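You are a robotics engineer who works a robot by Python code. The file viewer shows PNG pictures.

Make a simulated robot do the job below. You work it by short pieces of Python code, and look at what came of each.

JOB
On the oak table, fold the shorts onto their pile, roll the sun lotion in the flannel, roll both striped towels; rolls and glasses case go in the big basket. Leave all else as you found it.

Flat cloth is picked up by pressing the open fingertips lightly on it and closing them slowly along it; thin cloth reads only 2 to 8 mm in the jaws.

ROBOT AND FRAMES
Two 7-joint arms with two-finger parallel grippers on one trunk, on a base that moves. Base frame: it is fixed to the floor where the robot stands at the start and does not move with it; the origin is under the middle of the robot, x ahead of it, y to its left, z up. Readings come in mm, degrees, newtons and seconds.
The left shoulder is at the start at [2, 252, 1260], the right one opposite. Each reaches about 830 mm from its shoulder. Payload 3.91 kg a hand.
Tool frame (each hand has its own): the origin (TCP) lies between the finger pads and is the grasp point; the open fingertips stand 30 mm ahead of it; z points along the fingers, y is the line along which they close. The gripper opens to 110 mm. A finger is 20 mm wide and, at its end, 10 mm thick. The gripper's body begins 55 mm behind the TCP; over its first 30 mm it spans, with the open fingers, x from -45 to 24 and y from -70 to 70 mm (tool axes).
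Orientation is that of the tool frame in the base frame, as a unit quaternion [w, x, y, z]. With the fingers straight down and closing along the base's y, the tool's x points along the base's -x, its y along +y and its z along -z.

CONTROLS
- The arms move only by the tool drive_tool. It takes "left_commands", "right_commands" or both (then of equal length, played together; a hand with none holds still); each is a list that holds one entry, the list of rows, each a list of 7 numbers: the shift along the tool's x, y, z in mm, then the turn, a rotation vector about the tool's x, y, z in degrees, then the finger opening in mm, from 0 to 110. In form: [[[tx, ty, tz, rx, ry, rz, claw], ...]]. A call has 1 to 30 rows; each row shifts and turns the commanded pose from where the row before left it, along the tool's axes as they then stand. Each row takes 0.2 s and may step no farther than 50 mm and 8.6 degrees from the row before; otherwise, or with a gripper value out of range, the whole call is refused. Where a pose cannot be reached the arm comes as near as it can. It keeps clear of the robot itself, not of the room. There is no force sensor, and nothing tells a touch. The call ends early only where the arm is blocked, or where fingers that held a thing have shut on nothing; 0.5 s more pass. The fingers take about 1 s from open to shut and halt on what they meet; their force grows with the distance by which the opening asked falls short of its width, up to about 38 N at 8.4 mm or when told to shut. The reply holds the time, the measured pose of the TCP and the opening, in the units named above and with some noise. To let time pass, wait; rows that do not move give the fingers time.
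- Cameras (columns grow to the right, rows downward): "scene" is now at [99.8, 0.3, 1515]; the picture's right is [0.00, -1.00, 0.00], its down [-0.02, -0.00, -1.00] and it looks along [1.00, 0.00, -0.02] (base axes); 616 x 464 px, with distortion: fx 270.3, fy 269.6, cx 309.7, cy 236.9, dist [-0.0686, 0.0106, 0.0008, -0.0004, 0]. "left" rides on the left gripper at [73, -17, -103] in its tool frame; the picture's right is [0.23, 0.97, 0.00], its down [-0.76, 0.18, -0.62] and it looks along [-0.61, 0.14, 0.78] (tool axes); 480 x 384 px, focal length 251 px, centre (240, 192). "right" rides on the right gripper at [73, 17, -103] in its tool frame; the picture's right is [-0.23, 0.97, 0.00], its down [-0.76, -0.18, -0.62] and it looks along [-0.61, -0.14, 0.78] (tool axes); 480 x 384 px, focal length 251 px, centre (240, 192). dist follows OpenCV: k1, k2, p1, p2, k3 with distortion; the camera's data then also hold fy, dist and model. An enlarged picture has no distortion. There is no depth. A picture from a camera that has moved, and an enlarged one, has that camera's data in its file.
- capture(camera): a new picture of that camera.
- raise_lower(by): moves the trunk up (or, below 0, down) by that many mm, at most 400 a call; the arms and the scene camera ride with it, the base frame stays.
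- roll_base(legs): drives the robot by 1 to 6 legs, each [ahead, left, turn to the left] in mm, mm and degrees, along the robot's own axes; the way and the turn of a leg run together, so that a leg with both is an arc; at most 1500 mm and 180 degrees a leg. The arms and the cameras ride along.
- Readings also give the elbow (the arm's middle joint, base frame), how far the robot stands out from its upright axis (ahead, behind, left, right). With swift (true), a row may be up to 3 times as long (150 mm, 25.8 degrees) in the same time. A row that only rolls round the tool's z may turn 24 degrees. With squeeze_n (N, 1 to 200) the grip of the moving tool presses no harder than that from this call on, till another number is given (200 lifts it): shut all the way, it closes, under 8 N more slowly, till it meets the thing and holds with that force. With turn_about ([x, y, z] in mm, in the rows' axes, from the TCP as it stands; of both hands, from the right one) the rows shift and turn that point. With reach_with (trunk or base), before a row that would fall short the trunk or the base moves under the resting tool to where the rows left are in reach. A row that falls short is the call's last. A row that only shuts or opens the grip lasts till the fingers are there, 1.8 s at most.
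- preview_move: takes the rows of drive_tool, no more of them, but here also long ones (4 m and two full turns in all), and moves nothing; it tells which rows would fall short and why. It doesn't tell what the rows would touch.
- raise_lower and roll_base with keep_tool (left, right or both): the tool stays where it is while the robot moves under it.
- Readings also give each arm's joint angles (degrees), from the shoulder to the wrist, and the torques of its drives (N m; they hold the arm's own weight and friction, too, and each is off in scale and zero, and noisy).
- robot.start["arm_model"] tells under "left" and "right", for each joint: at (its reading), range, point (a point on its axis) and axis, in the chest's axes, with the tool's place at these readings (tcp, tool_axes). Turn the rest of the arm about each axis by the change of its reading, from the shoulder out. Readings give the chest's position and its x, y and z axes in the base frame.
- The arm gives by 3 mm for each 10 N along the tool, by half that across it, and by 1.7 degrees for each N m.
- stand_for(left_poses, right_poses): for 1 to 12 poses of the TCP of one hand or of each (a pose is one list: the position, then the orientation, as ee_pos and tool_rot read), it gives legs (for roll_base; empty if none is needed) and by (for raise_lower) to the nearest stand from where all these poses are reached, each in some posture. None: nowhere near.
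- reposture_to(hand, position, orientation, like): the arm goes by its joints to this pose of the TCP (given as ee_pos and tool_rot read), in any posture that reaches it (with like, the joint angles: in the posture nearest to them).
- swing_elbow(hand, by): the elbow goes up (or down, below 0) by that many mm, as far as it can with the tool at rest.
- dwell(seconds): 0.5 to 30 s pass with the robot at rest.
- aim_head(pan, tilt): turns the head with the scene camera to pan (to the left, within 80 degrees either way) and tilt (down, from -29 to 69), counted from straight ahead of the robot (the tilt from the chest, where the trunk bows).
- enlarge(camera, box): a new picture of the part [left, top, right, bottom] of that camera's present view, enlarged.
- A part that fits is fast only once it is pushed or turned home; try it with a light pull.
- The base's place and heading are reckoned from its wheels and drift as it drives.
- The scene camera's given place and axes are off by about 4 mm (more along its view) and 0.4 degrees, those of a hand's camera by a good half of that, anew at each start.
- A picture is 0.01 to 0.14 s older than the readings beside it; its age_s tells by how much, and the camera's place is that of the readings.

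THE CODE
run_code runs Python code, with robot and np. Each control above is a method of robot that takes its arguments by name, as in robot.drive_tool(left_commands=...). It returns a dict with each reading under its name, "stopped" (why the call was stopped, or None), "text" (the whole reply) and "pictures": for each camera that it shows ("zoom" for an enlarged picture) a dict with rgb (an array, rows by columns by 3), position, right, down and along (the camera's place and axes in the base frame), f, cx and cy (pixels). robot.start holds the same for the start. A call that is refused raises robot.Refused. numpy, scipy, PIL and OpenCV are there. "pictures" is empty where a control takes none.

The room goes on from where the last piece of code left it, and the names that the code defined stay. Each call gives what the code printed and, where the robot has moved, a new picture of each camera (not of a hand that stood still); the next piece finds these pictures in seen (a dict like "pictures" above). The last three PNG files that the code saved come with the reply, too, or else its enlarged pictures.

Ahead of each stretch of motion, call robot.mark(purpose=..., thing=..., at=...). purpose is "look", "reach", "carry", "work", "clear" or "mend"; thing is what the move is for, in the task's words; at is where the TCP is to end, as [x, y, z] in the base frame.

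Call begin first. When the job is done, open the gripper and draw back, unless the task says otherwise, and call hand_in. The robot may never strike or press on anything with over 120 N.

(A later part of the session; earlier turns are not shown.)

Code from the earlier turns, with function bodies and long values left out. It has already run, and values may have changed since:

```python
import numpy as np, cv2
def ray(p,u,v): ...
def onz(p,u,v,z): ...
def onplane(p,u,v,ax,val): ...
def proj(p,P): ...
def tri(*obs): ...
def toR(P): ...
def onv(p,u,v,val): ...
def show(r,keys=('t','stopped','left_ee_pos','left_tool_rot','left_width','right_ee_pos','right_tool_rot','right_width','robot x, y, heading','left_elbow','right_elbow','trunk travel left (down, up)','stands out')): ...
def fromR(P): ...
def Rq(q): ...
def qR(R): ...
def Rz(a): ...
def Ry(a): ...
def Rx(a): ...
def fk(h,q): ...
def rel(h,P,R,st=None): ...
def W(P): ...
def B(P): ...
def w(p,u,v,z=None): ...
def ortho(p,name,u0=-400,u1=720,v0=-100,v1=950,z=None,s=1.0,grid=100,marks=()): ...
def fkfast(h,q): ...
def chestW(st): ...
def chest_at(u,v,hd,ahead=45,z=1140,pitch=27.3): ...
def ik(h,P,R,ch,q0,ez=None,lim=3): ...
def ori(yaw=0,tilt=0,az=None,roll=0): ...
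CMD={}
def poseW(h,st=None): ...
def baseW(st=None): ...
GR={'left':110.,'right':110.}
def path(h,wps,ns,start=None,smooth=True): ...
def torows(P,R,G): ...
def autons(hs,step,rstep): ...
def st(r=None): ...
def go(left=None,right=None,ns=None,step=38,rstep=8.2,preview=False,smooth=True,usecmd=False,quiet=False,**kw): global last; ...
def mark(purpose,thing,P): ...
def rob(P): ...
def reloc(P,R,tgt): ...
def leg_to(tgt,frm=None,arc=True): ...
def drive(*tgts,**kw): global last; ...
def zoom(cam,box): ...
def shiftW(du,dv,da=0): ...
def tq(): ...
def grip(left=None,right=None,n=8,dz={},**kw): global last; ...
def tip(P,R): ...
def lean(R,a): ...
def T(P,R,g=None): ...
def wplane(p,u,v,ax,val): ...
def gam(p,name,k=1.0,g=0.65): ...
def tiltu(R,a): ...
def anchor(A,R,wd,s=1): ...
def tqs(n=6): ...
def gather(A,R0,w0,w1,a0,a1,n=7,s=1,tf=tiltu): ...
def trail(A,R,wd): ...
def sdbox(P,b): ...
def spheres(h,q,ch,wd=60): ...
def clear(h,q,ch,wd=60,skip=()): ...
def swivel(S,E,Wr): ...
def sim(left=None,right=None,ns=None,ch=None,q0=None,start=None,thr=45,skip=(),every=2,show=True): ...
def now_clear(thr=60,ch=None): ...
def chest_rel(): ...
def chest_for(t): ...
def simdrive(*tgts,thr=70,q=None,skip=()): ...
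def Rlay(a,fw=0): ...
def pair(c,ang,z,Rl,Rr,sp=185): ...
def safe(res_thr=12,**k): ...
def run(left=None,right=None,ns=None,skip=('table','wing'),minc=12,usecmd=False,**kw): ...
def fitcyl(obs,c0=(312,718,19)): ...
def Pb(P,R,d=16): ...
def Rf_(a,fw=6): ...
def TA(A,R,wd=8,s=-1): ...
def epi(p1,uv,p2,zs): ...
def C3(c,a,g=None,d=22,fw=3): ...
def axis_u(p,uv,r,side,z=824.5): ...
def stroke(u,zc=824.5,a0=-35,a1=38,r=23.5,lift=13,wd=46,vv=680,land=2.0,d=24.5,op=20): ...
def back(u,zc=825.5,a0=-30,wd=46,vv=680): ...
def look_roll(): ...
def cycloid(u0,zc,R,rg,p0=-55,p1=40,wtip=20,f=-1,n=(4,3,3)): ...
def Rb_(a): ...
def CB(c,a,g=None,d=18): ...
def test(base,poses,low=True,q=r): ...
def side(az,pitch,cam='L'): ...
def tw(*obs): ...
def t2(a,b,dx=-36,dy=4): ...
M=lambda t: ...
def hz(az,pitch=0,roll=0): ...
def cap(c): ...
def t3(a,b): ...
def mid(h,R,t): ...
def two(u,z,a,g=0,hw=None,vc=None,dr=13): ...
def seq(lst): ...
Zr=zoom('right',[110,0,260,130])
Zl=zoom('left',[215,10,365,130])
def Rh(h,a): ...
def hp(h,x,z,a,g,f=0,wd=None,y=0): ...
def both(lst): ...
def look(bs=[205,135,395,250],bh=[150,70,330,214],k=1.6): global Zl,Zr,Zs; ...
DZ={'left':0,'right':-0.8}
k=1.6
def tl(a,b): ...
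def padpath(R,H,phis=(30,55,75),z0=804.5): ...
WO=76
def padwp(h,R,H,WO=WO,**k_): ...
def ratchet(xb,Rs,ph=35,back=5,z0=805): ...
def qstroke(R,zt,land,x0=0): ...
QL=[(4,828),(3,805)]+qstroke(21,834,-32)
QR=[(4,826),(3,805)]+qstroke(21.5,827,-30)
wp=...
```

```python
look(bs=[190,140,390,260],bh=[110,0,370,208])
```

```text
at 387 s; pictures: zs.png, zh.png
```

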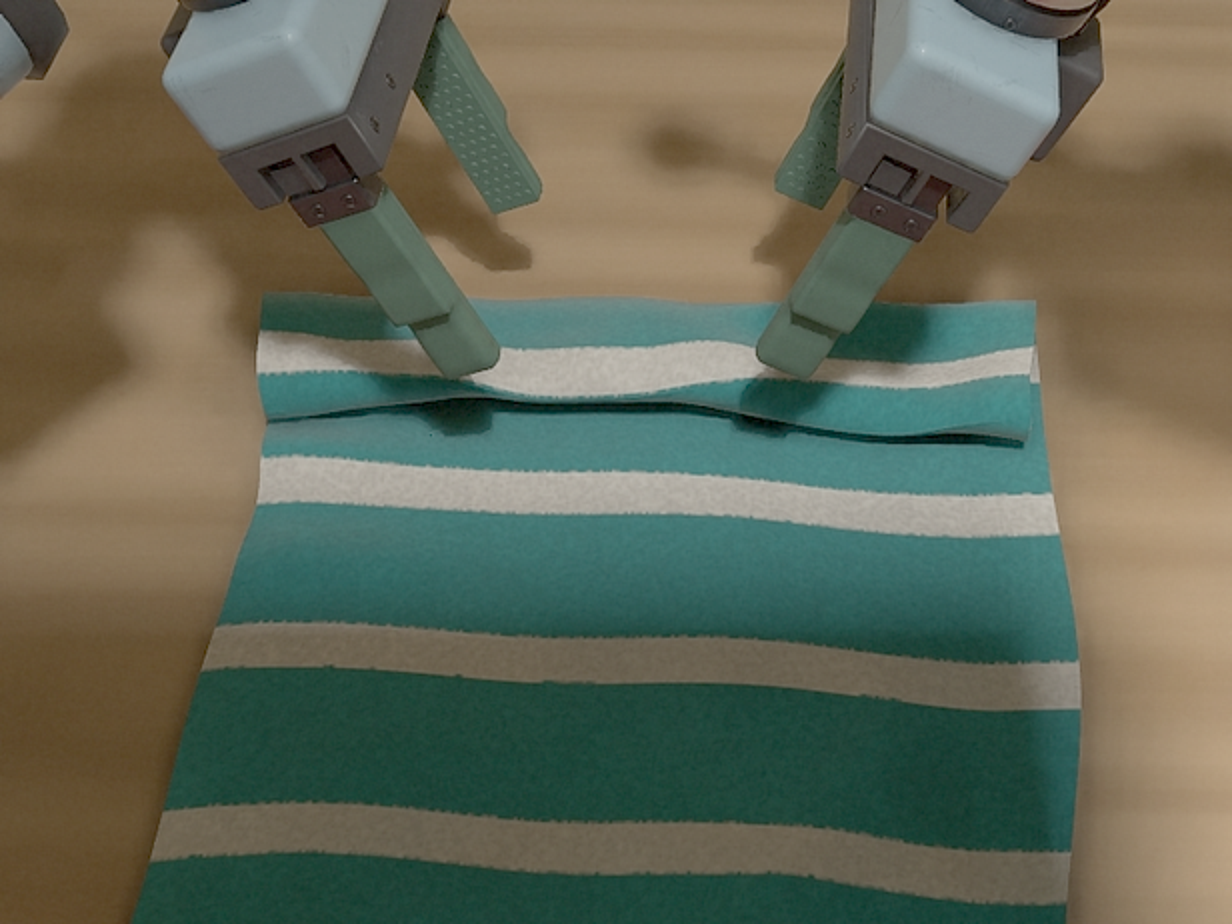

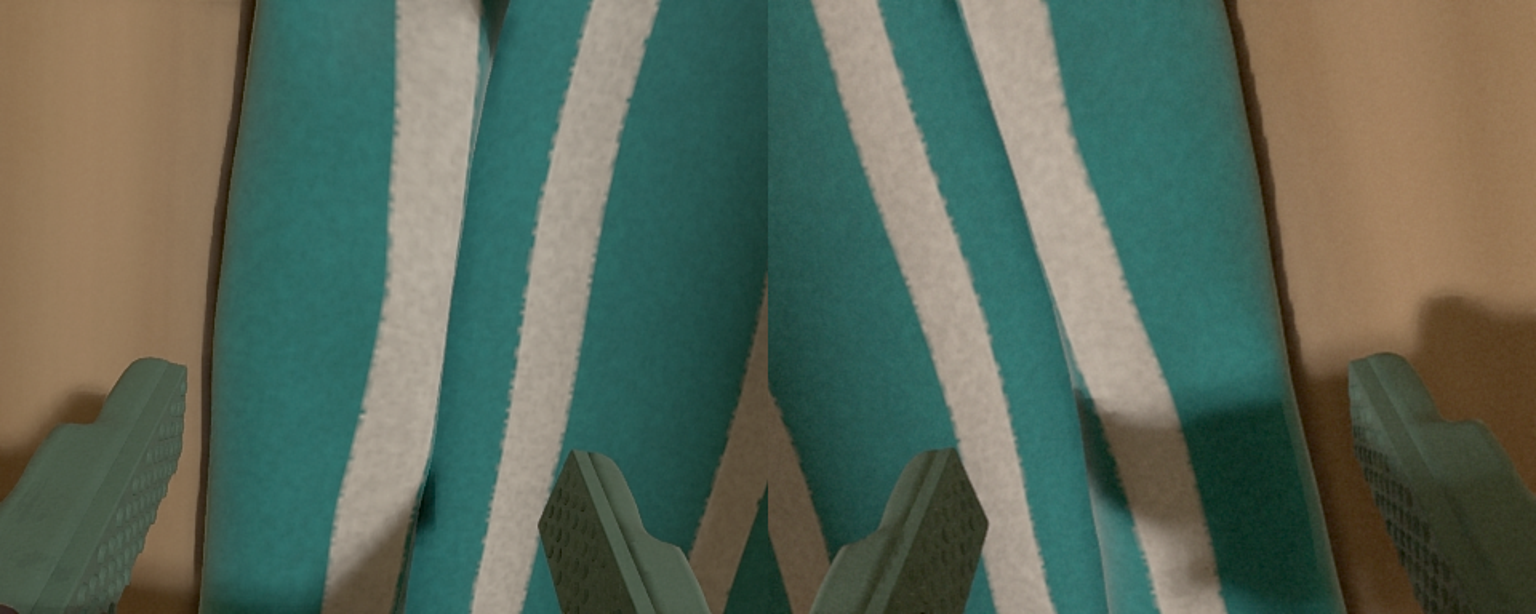

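```python
print('L',w(Zl,215/k,330/k,815),w(Zl,208/k,480/k,815),'R',w(Zr,(1283-768)/k,340/k,813),w(Zr,(1310-768)/k,500/k,813))
YAW=-3
ORG={'left':np.array([451.,349,0]),'right':np.array([447.,253,0])}
def fullstroke(x0,R,zt):
    s=R/21.
    return [(x0-11*s,808+0.4*R),(x0-22*s,802+0.95*R),(x0-35*s,min(zt,802+1.35*R)),(x0-53*s,zt-1),(x0-75*s,zt)]
def H_(h,pts,a=-4.5,wo=None): return [hp(h,x,z,a,wo or WO,1) for x,z in pts]
PL=[(5,832),(3,808)]+fullstroke(0,21,834);PR=[(5,832),(3,808)]+fullstroke(0,21,831)
wp={'left':H_('left',PL),'right':H_('right',PR)}
mark('work','teal roll',(wp['left'][-1][0]+wp['right'][-1][0])/2)
r=run(**wp,ns=[1,2,1,1,1,1,1],usecmd=True,smooth=False)
r=go(right=H_('right',[(-75,858),(-30,858)]),ns=[2,2],usecmd=True,smooth=False)
look(bs=[190,150,390,270],bh=[130,0,390,208])
```

```text
L [455.4 331.9 815. ] [454.6 368.6 815. ] R [447.2 268.2 813. ] [444.4 227.5 813. ]
 sim left {}
 sim right {}
[1, 2, 1, 1, 1, 1, 1] every row is in reach
left err [-1.6 -0.1 -0.9] 0.3
right err [-1.5 -0.5  0.8] 0.4
 left: p[339.4 366.9 863.4] z[-0.09, -0.4, -0.91] y[-1.0, 0.05, 0.08] w 75.4 elbow[144.3 655.2 968. ] q[82, 29, -55, 93, 78, -90, 141]
 right: p[334.2 246.1 861.3] z[-0.04, 0.41, -0.91] y[1.0, -0.05, -0.07] w 76.0 elbow[ 208.3  -95.3 1122. ] q[118, 24, -107, 92, -77, 52, -24]
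 t 389.5 base [-176.8  261.     0.4] chest z 1139.1 stopped None
right err [-2.   0.2  0.9] 0.2
 left: p[339.7 366.8 863.2] z[-0.09, -0.4, -0.91] y[-1.0, 0.05, 0.08] w 75.4 elbow[145.1 655.3 969.1] q[82, 29, -55, 93, 78, -90, 140]
 right: p[378.7 244.5 888.4] z[-0.05, 0.41, -0.91] y[1.0, -0.05, -0.08] w 76.0 elbow[ 213.3  -79.1 1128. ] q[118, 21, -103, 81, -70, 58, -32]
 t 390.7 base [-176.8  261.     0.4] chest z 1139.3 stopped None
at 391 s; pictures: scene, right, left, zs.png, zh.png
```

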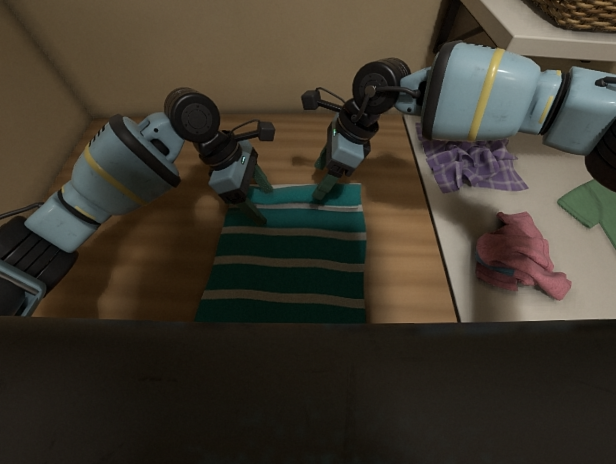

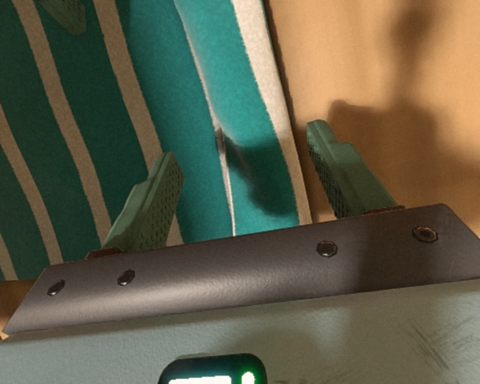

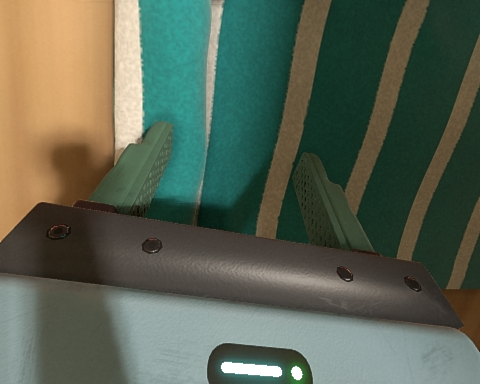

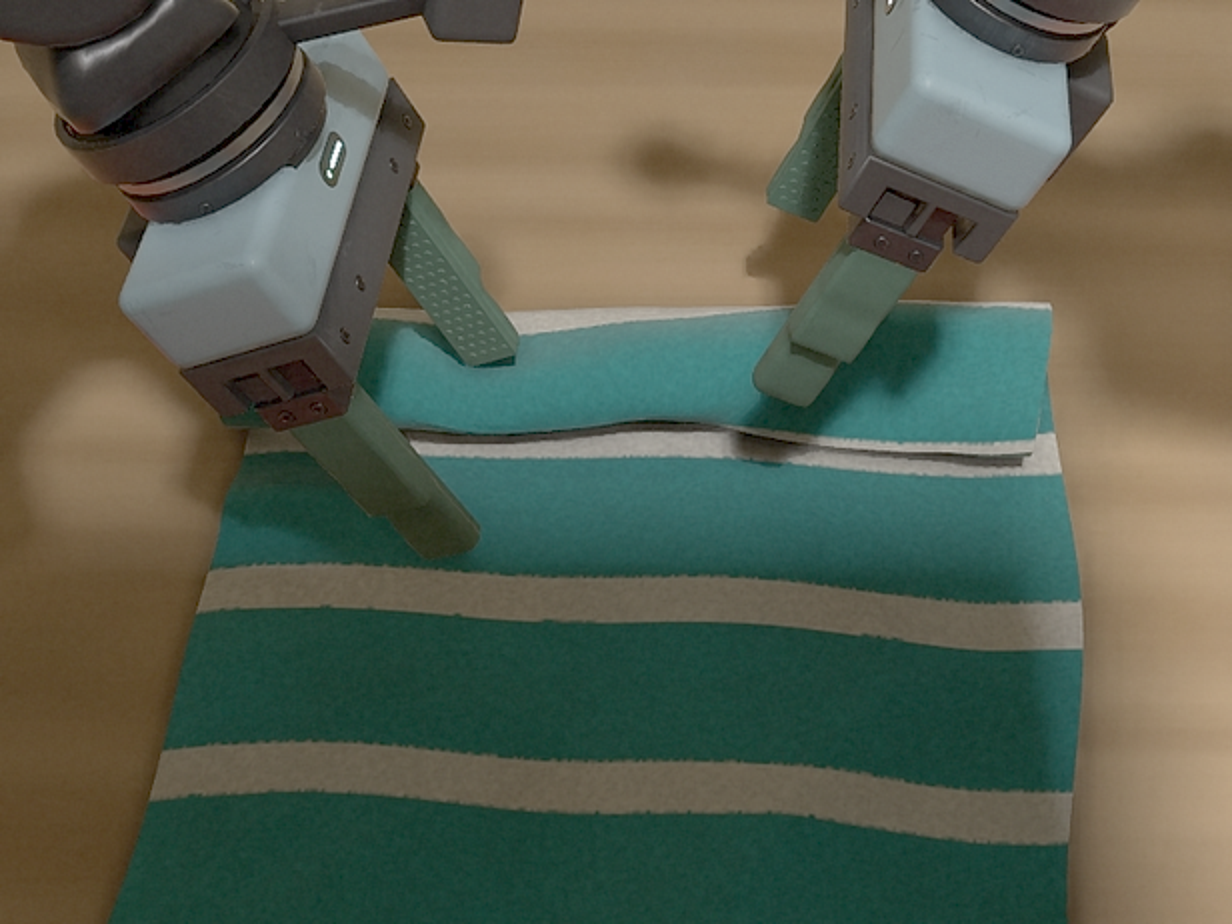

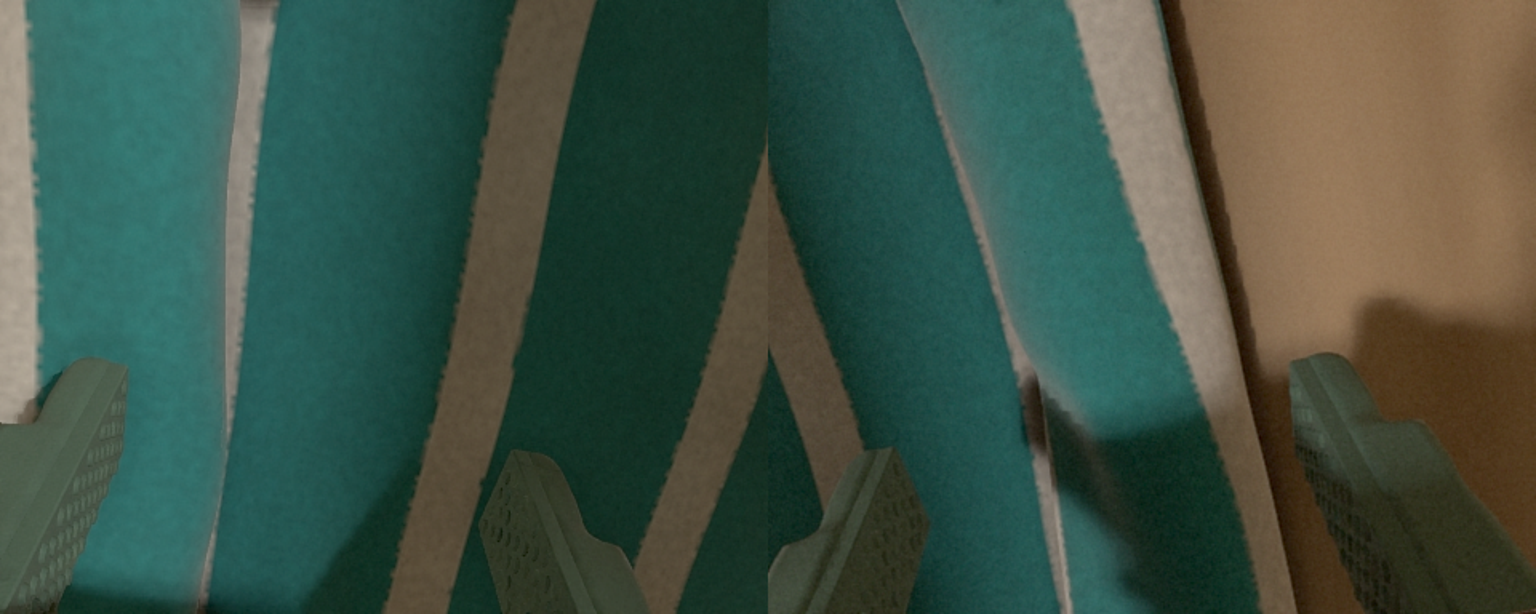

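```python
print('R',w(Zr,(1238-768)/k,350/k,816),w(Zr,(1165-768)/k,20/k,816))
xb=w(Zr,(1238-768)/k,350/k,816)[0]-ORG['right'][0];print(xb)
PR=[(xb+5,834),(xb+3,808)]+fullstroke(xb,22.5,834)
PL=[(-75,834),(-75,834),(-77,835),(-80,858),(-78,864),(-76,864),(-76,864)]
wp={'left':H_('left',PL),'right':H_('right',PR)}
mark('work','teal roll',wp['right'][-1][0])
r=run(**wp,ns=[1,2,1,1,1,1,1],usecmd=True,smooth=False)
look(bs=[190,160,390,280],bh=[110,0,370,208])
```

```text
R [410.4 267.5 816. ] [409.7 341.2 816. ]
-36.59999890606042
 sim left {}
 sim right {}
[1, 2, 1, 1, 1, 1, 1] every row is in reach
left err [-0.9 -0.6 -1.6] 0.2
right err [-1.4 -0.5  1.2] 0.4
 left: p[339.1 366.4 892.7] z[-0.09, -0.4, -0.91] y[-1.0, 0.05, 0.08] w 75.4 elbow[151.  655.7 978.9] q[84, 29, -53, 94, 80, -93, 143]
 right: p[292.5 248.3 864.7] z[-0.04, 0.41, -0.91] y[1.0, -0.05, -0.07] w 76.0 elbow[ 203.9 -105.5 1133.7] q[120, 26, -109, 102, -81, 49, -14]
 t 392.8 base [-176.8  261.     0.4] chest z 1138.9 stopped None
at 393 s; pictures: scene, right, left, zs.png, zh.png
```

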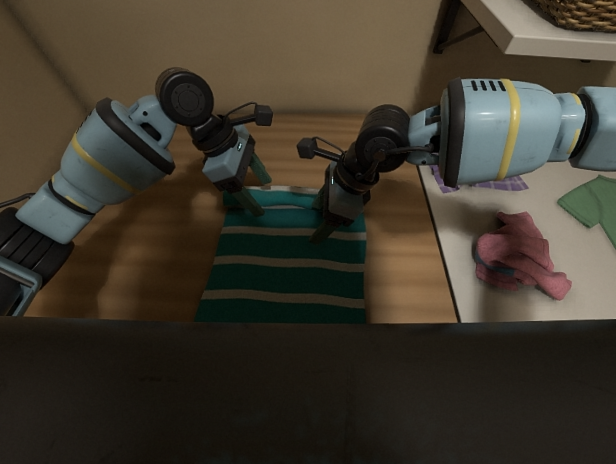

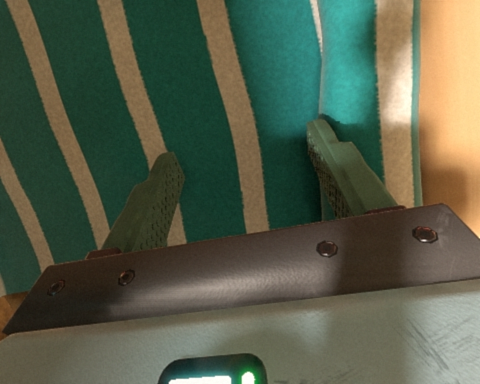

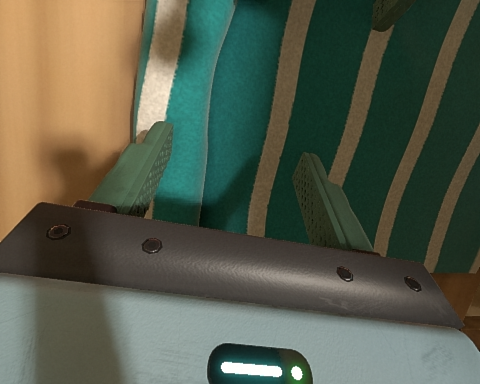

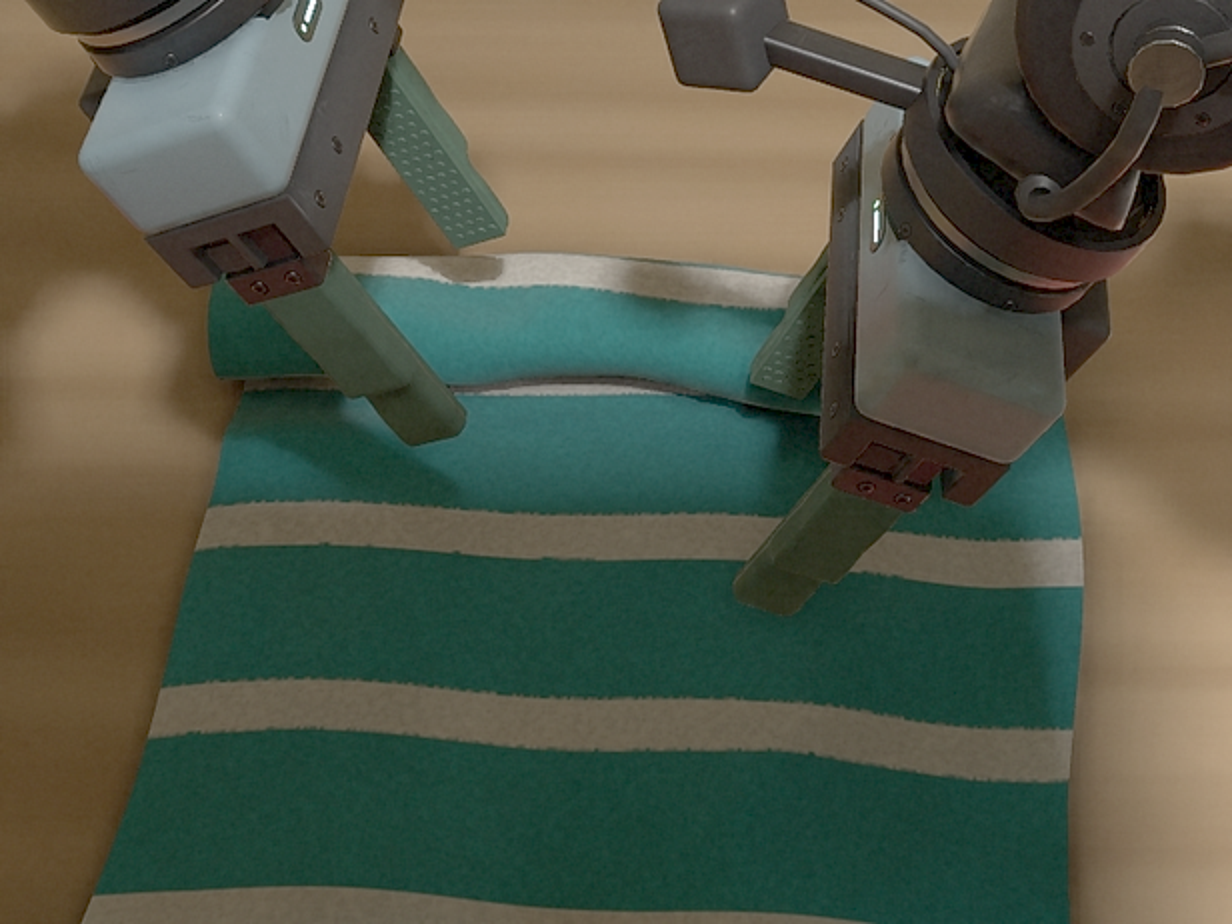

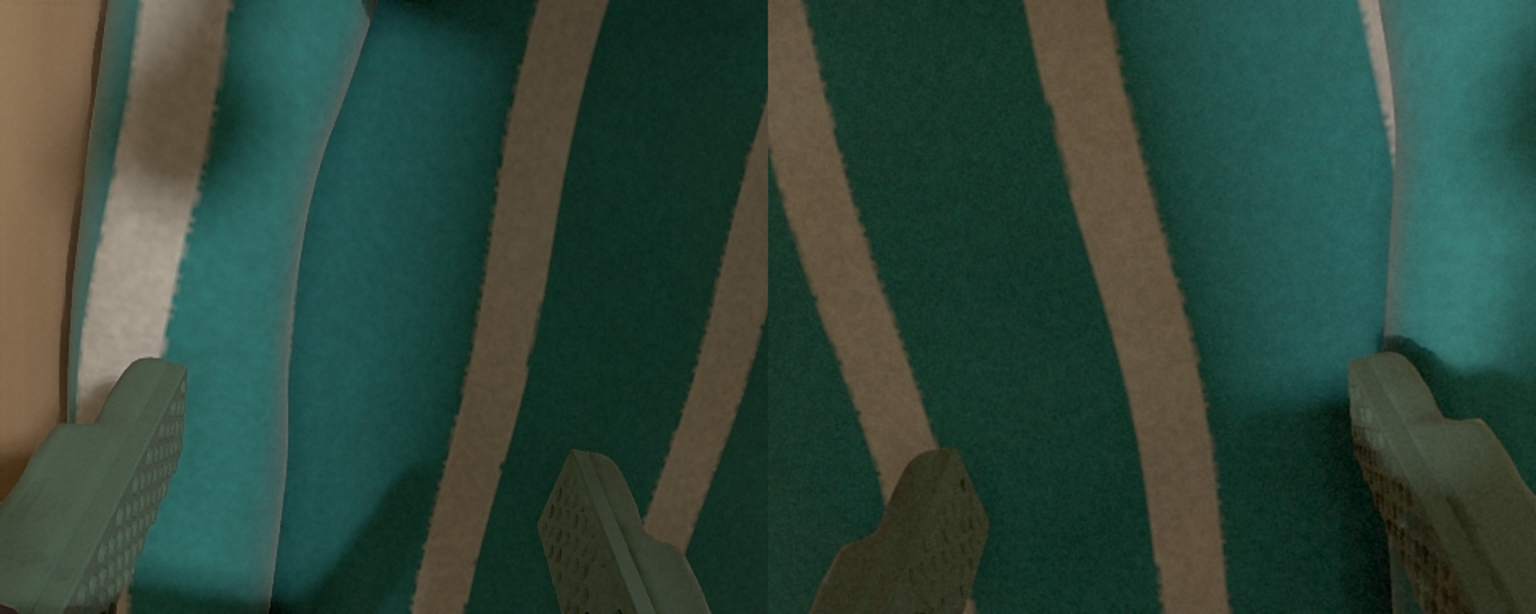

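```python
look(bs=[190,150,390,270],bh=[70,0,330,208])
```

```text
at 393 s; pictures: zs.png, zh.png
```

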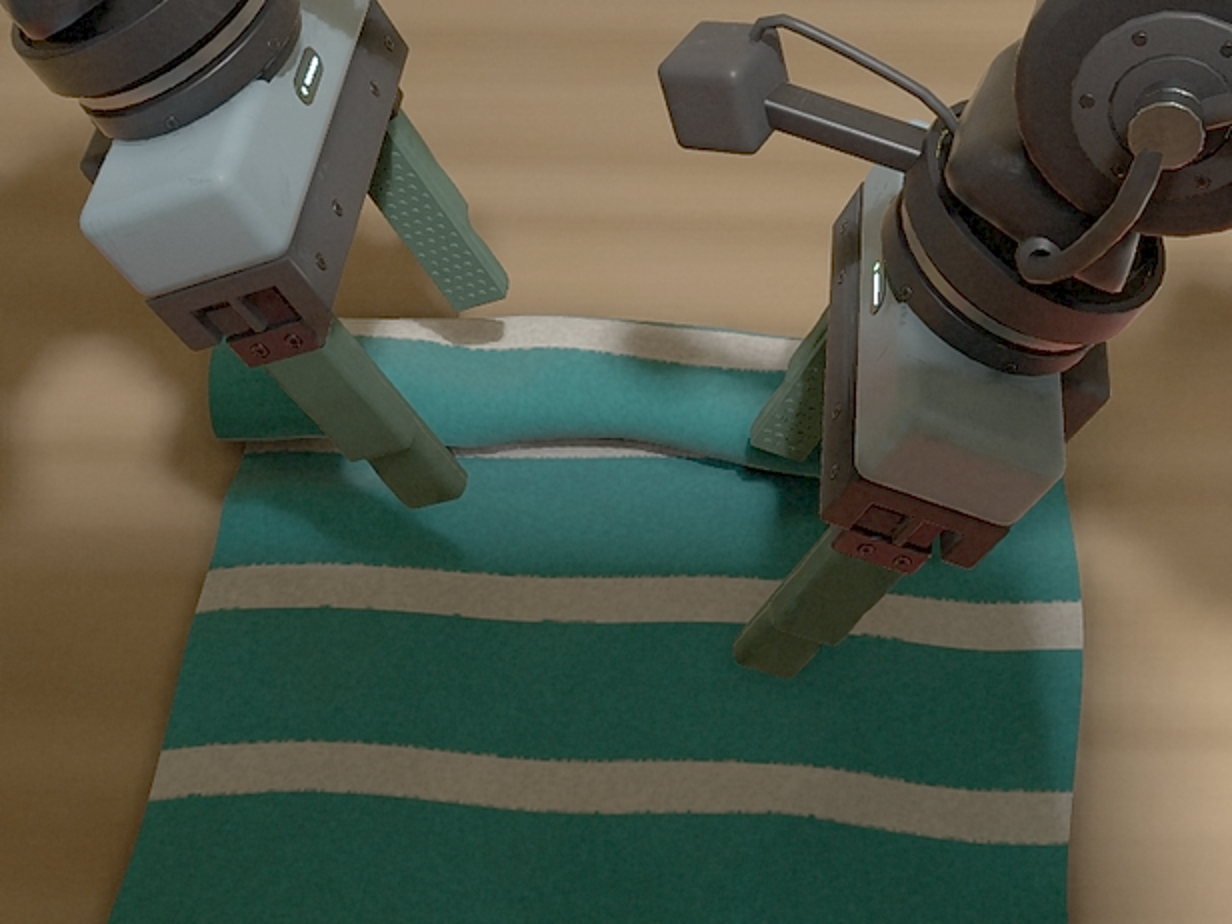

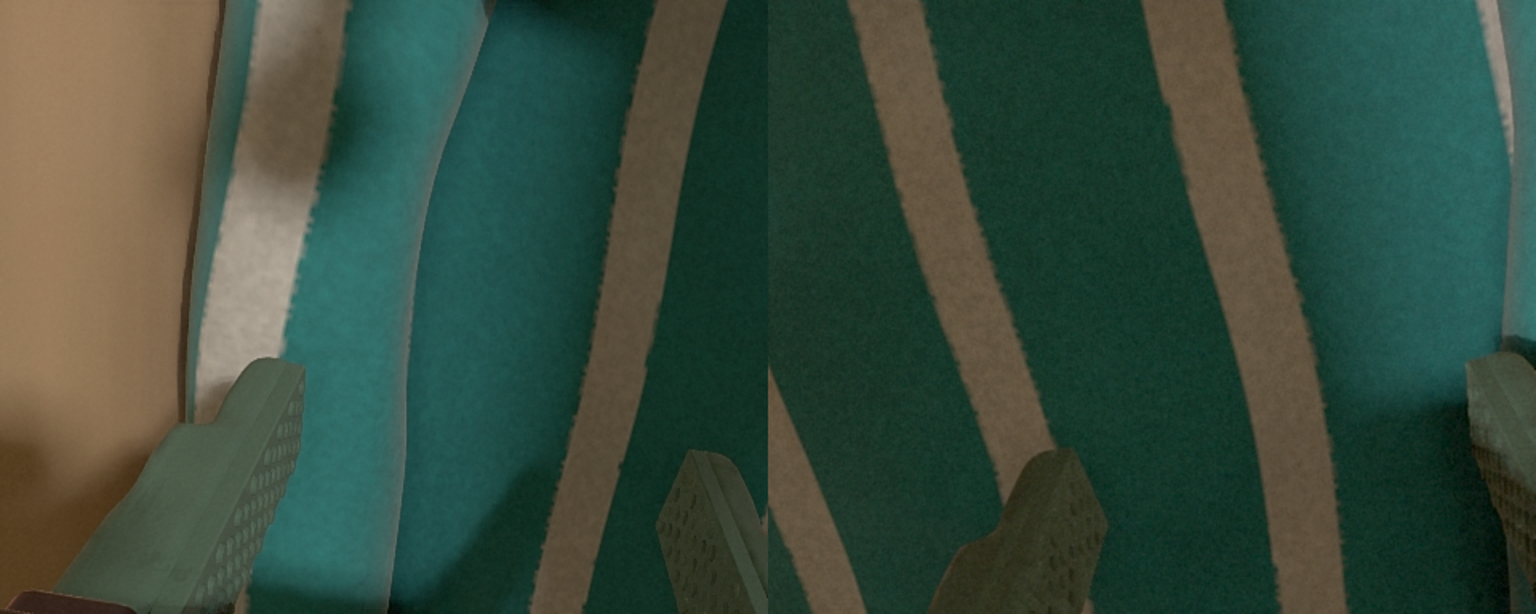

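```python
HR=cap('right')
print('L',w(Zl,186/k,350/k,818),w(Zl,408/k,350/k,818),'R',w(HR,420,130,814),w(HR,321,110,814))
xl=w(Zl,186/k,350/k,818)[0]-ORG['left'][0];xr=w(HR,420,130,814)[0]-ORG['right'][0];print(xl,xr)
def fullstroke(x0,R,zt):
    s=R/21.
    return [(x0-11*s,min(zt,808+0.4*R)),(x0-22*s,min(zt,802+0.95*R)),(x0-35*s,min(zt,802+1.3*R)),(x0-53*s,zt),(x0-75*s,zt)]
PL=[(xl,862),(xl+5,852),(xl+5,834),(xl+3,808)]+fullstroke(xl,22.5,833);PR=[(-108,852),(xr-8,852),(xr+5,834),(xr+3,808)]+fullstroke(xr,23.5,826)
wp={'left':H_('left',PL),'right':H_('right',PR)}
mark('work','teal roll',(wp['left'][-1][0]+wp['right'][-1][0])/2)
r=run(**wp,ns=[1,2,1,2,1,1,1,1,1],usecmd=True,smooth=False)
look(bs=[190,160,390,280],bh=[110,0,370,208])
```

```text
L [407.6 346.7 818. ] [355.1 338.2 818. ] R [397.7 244.4 814. ] [344.2 271.1 814. ]
-43.37337892433669 -49.319752367600984
 sim left {}
 sim right {}
[1, 2, 1, 2, 1, 1, 1, 1, 1] every row is in reach
left err [-1.4  0.3 -1. ] 0.3
right err [-1.8 -0.2  0.8] 0.5
 left: p[291.  369.9 862.3] z[-0.09, -0.4, -0.91] y[-1.0, 0.05, 0.08] w 75.4 elbow[122.5 681.  960.1] q[78, 34, -55, 105, 78, -90, 147]
 right: p[275.8 249.4 856.3] z[-0.04, 0.41, -0.91] y[1.0, -0.05, -0.07] w 76.0 elbow[ 203.9 -106.7 1136.9] q[121, 26, -112, 105, -84, 47, -11]
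 t 395.5 base [-176.8  261.     0.4] chest z 1138.8 stopped None
at 396 s; pictures: scene, right, left, zs.png, zh.png
```

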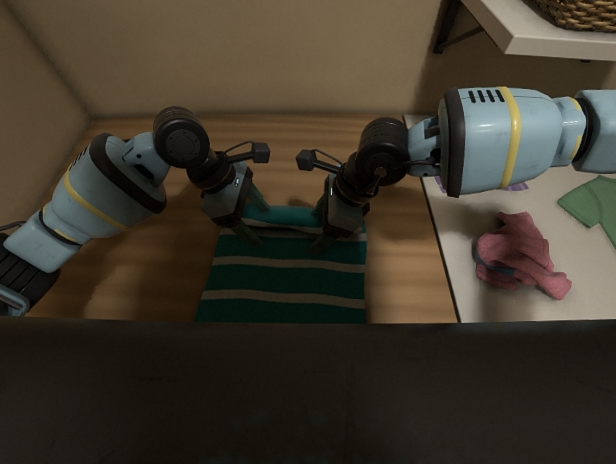

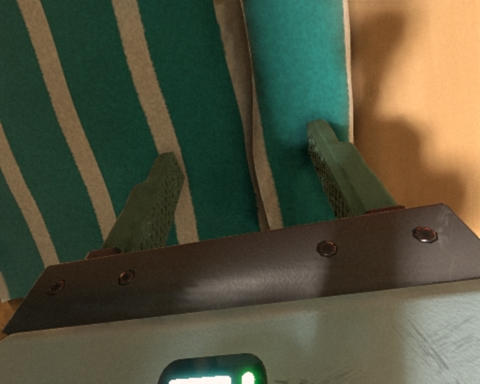

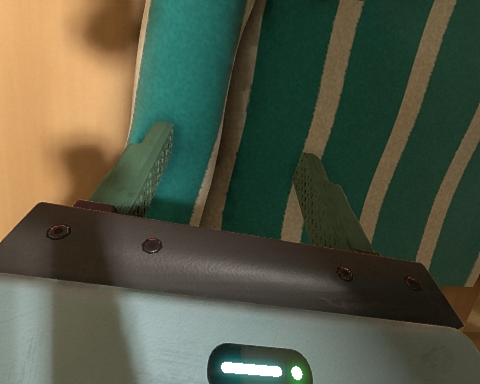

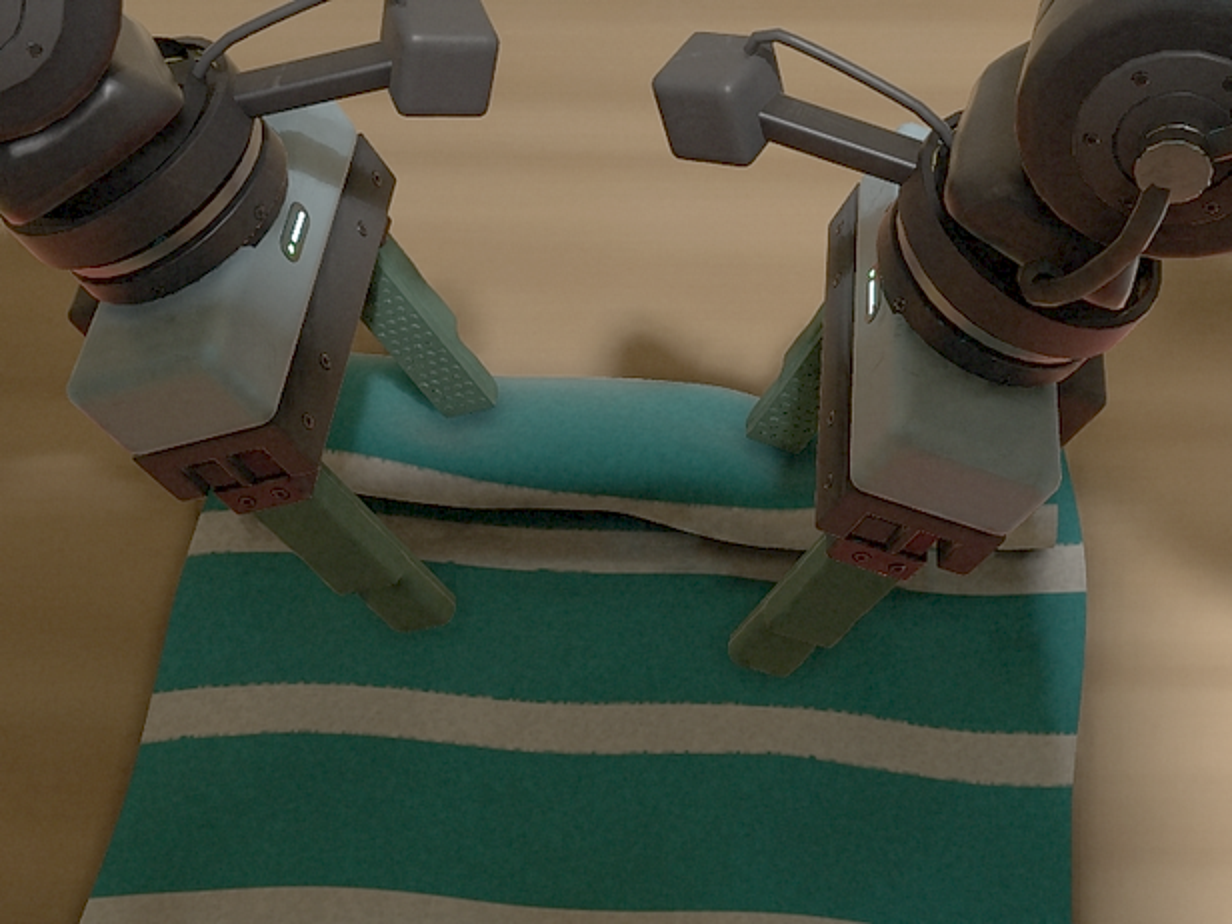

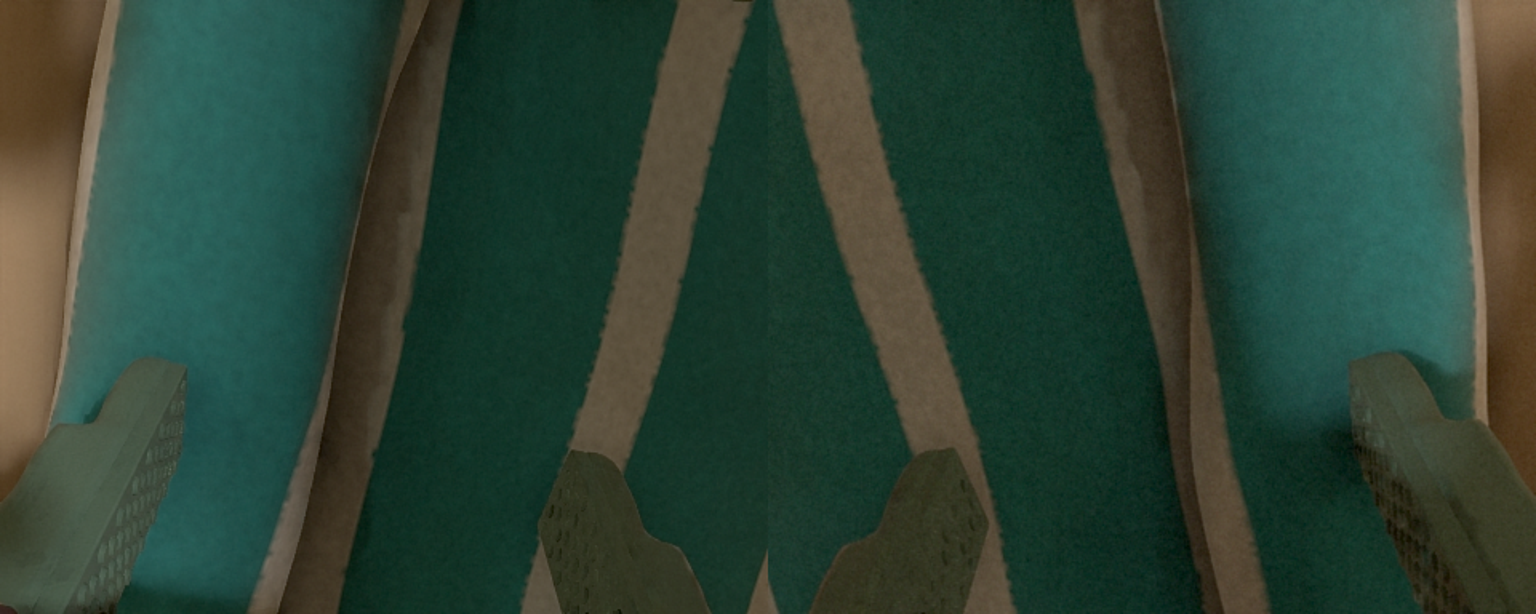

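```python
print('L',w(Zl,58/k,380/k,820),w(Zl,330/k,380/k,820),'R',w(Zr,(1485-768)/k,380/k,818),w(Zr,(1192-768)/k,380/k,818))
def farx(h):
    P,R=CMD[h];sg=1 if h=='left' else -1
    A=P+R@np.array([0,-sg*GR[h]/2,30]);d=Rz(YAW).T@(A-ORG[h]);return d[0],A[2]-DZ[h]
def cycle(xb,R,zt,zc,m=7,wo=None,first='right',stroke=True):
    """xb,zt per hand: back of the roll, height of the stroke; zc: clear height"""
    global WO
    wo=wo or WO;pts={}
    for h in('left','right'):
        x,z=farx(h);hop=[(x,zc),(xb[h]+m+2,zc-2),(xb[h]+m,808)]
        pts[h]=hop+[(xb[h]+m-2,808)]*3 if h==first else [(x,z)]*3+hop
        if stroke: pts[h]+=fullstroke(xb[h]+2,R[h],zt[h])
    wp={h:H_(h,pts[h],wo=wo) for h in pts}
    mark('work',THING,(wp['left'][-1][0]+wp['right'][-1][0])/2)
    WO=wo
    return run(**wp,ns=[2,1,2,2,1,2]+[1]*(5 if stroke else 0),usecmd=True,smooth=False)
THING='teal roll'
xb={'left':w(Zl,58/k,380/k,820)[0]-ORG['left'][0],'right':w(Zr,(1485-768)/k,380/k,818)[0]-ORG['right'][0]};print(xb,farx('left'),farx('right'))
r=cycle(xb,{'left':24.5,'right':25},{'left':836,'right':831},862,wo=82)
look(bs=[185,175,390,298],bh=[110,0,370,208])
```

```text
L [354.2 355.3 820. ] [299.6 346.7 820. ] R [341.2 257.1 818. ] [285.2 272.  818. ]
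{'left': np.float64(-96.761050807696), 'right': np.float64(-105.76279947520482)} (np.float64(-123.73052178147954), np.float64(833.0)) (np.float64(-133.2483237961724), np.float64(826.0))
 sim left {}
 sim right {}
[2, 1, 2, 2, 1, 2, 1, 1, 1, 1, 1] every row is in reach
left err [-1.5 -0.2 -0.8] 0.3
right err [-2.1 -0.2  0.6] 0.2
 left: p[229.4 372.5 865.7] z[-0.09, -0.4, -0.91] y[-1.0, 0.05, 0.07] w 81.8 elbow[ 98.4 705.9 952.1] q[74, 39, -55, 119, 77, -89, 156]
 right: p[212.8 252.7 861.3] z[-0.05, 0.41, -0.91] y[1.0, -0.06, -0.08] w 82.1 elbow[ 202.2 -110.8 1149. ] q[124, 26, -114, 118, -93, 44, 5]
 t 399.0 base [-176.8  261.     0.4] chest z 1138.3 stopped None
at 399 s; pictures: scene, right, left, zs.png, zh.png
```

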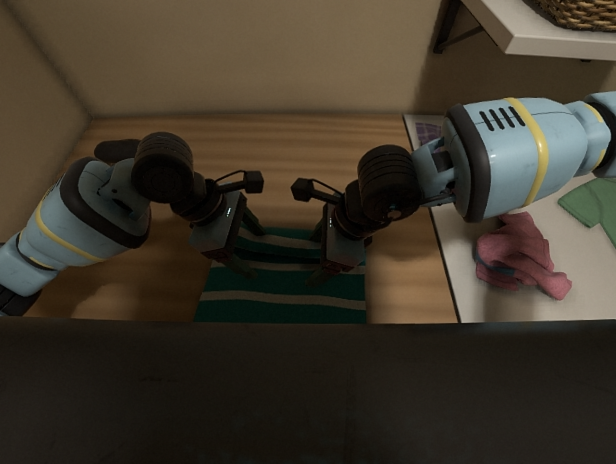

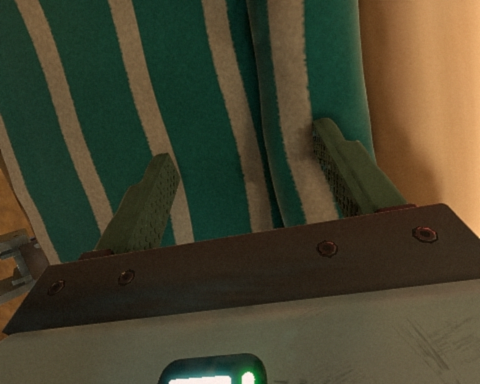

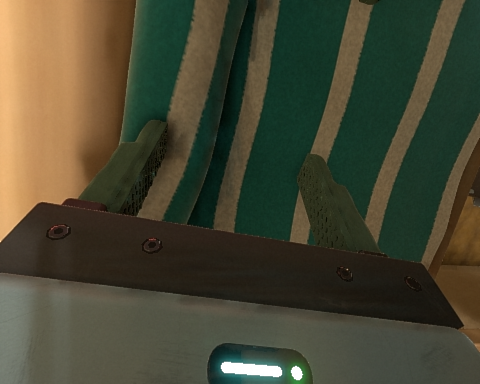

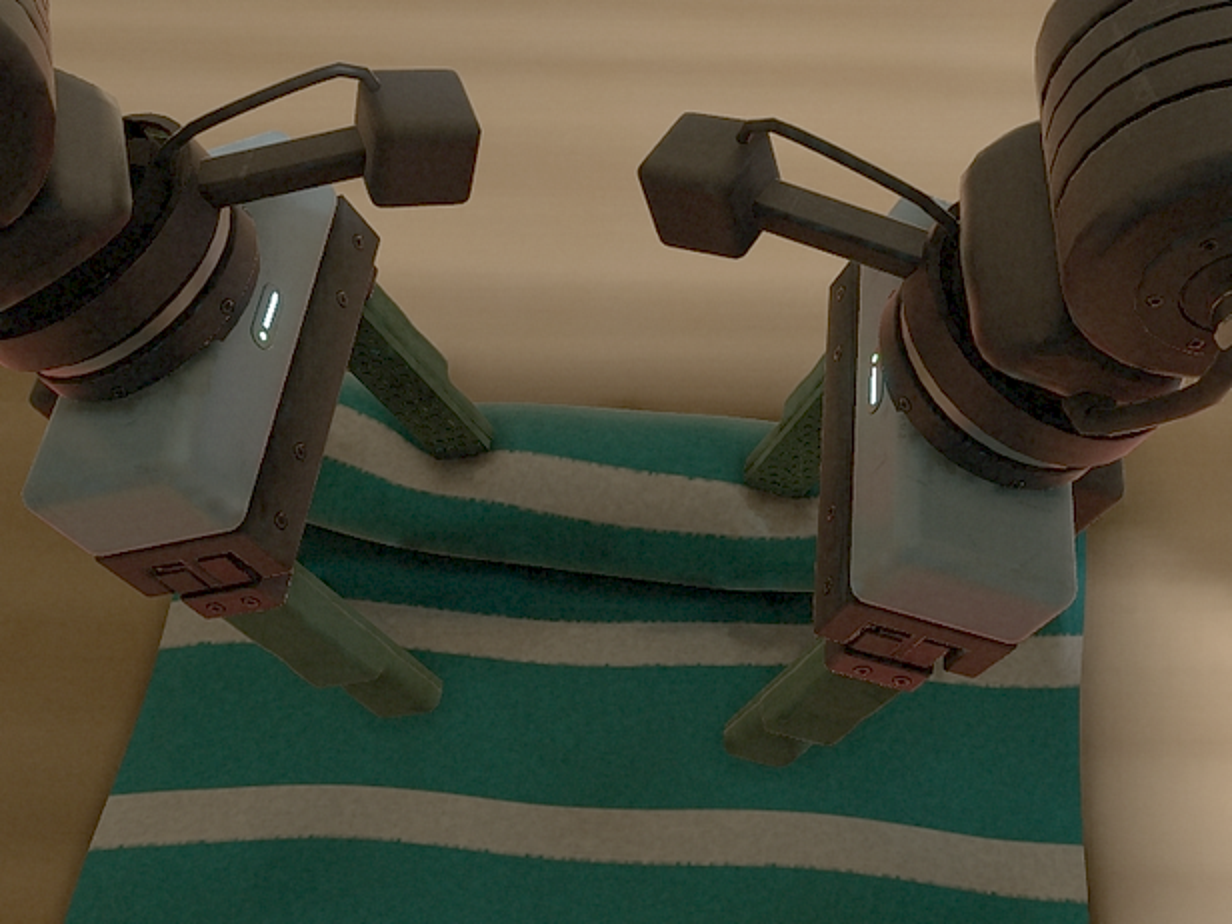

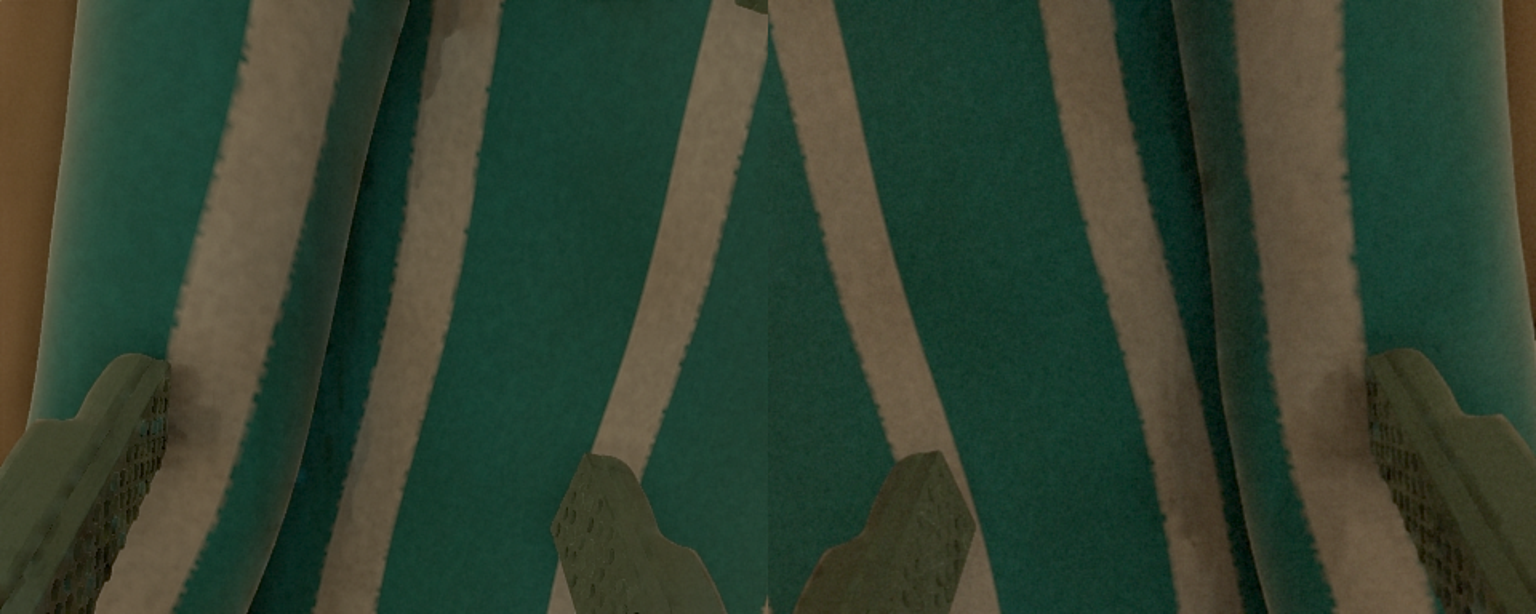

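```python
bl=w(Zl,38/k,380/k,822);br=w(Zr,(1534-768)/k,360/k,820);print(bl,w(Zl,322/k,380/k,822),br,w(Zr,(1218-768)/k,380/k,820))
HL=seen['left'];HR=seen['right'];print(w(HL,112,195,822),w(HR,392,195,820))
old={h:CMD[h] for h in ORG}
up={h:(CMD[h][0]+[0,0,864-farx(h)[1]],CMD[h][1],WO) for h in ORG}
LEAN=15;YAW=-4
ORG={'left':np.array([302.,379,0]),'right':np.array([282.,238,0])}
hop={h:[up[h],hp(h,12,860,-4.5,88,1),hp(h,9,807,-4.5,88,1)] for h in ORG}
stay={h:[(old[h][0],old[h][1],WO)]*3 for h in ORG}
wp={'right':hop['right']+[hp('right',5,807,-4.5,88,1)]*3,'left':stay['left']+hop['left']}
mark('reach',THING,(wp['left'][-1][0]+wp['right'][-1][0])/2)
r=run(**wp,ns=[2,2,2,2,2,2],usecmd=True,smooth=False)
look(bs=[185,175,390,298],bh=[110,0,370,208])
```

```text
[297.  358.3 822. ] [239.7 349.3 822. ] [288.3 261.5 820. ] [227.2 273.8 820. ]
[301.8 400.8 822. ] [295.3 214.5 820. ]
 sim left {}
 sim right {}
[2, 2, 2, 2, 2, 2] every row is in reach
left err [-0.5  0.7 -1.4] 0.1
right err [-1.8 -0.4  0.5] 0.5
 left: p[269.5 389.7 837.9] z[-0.09, -0.25, -0.96] y[-0.99, 0.07, 0.08] w 87.9 elbow[117.2 687.9 960. ] q[78, 35, -59, 109, 73, -94, 149]
 right: p[243.2 232.4 839. ] z[-0.05, 0.27, -0.96] y[1.0, -0.07, -0.07] w 88.2 elbow[ 207.2  -95.6 1149. ] q[123, 24, -116, 110, -88, 50, -2]
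 t 402.1 base [-176.8  261.     0.4] chest z 1139.6 stopped None
at 402 s; pictures: scene, right, left, zs.png, zh.png
```

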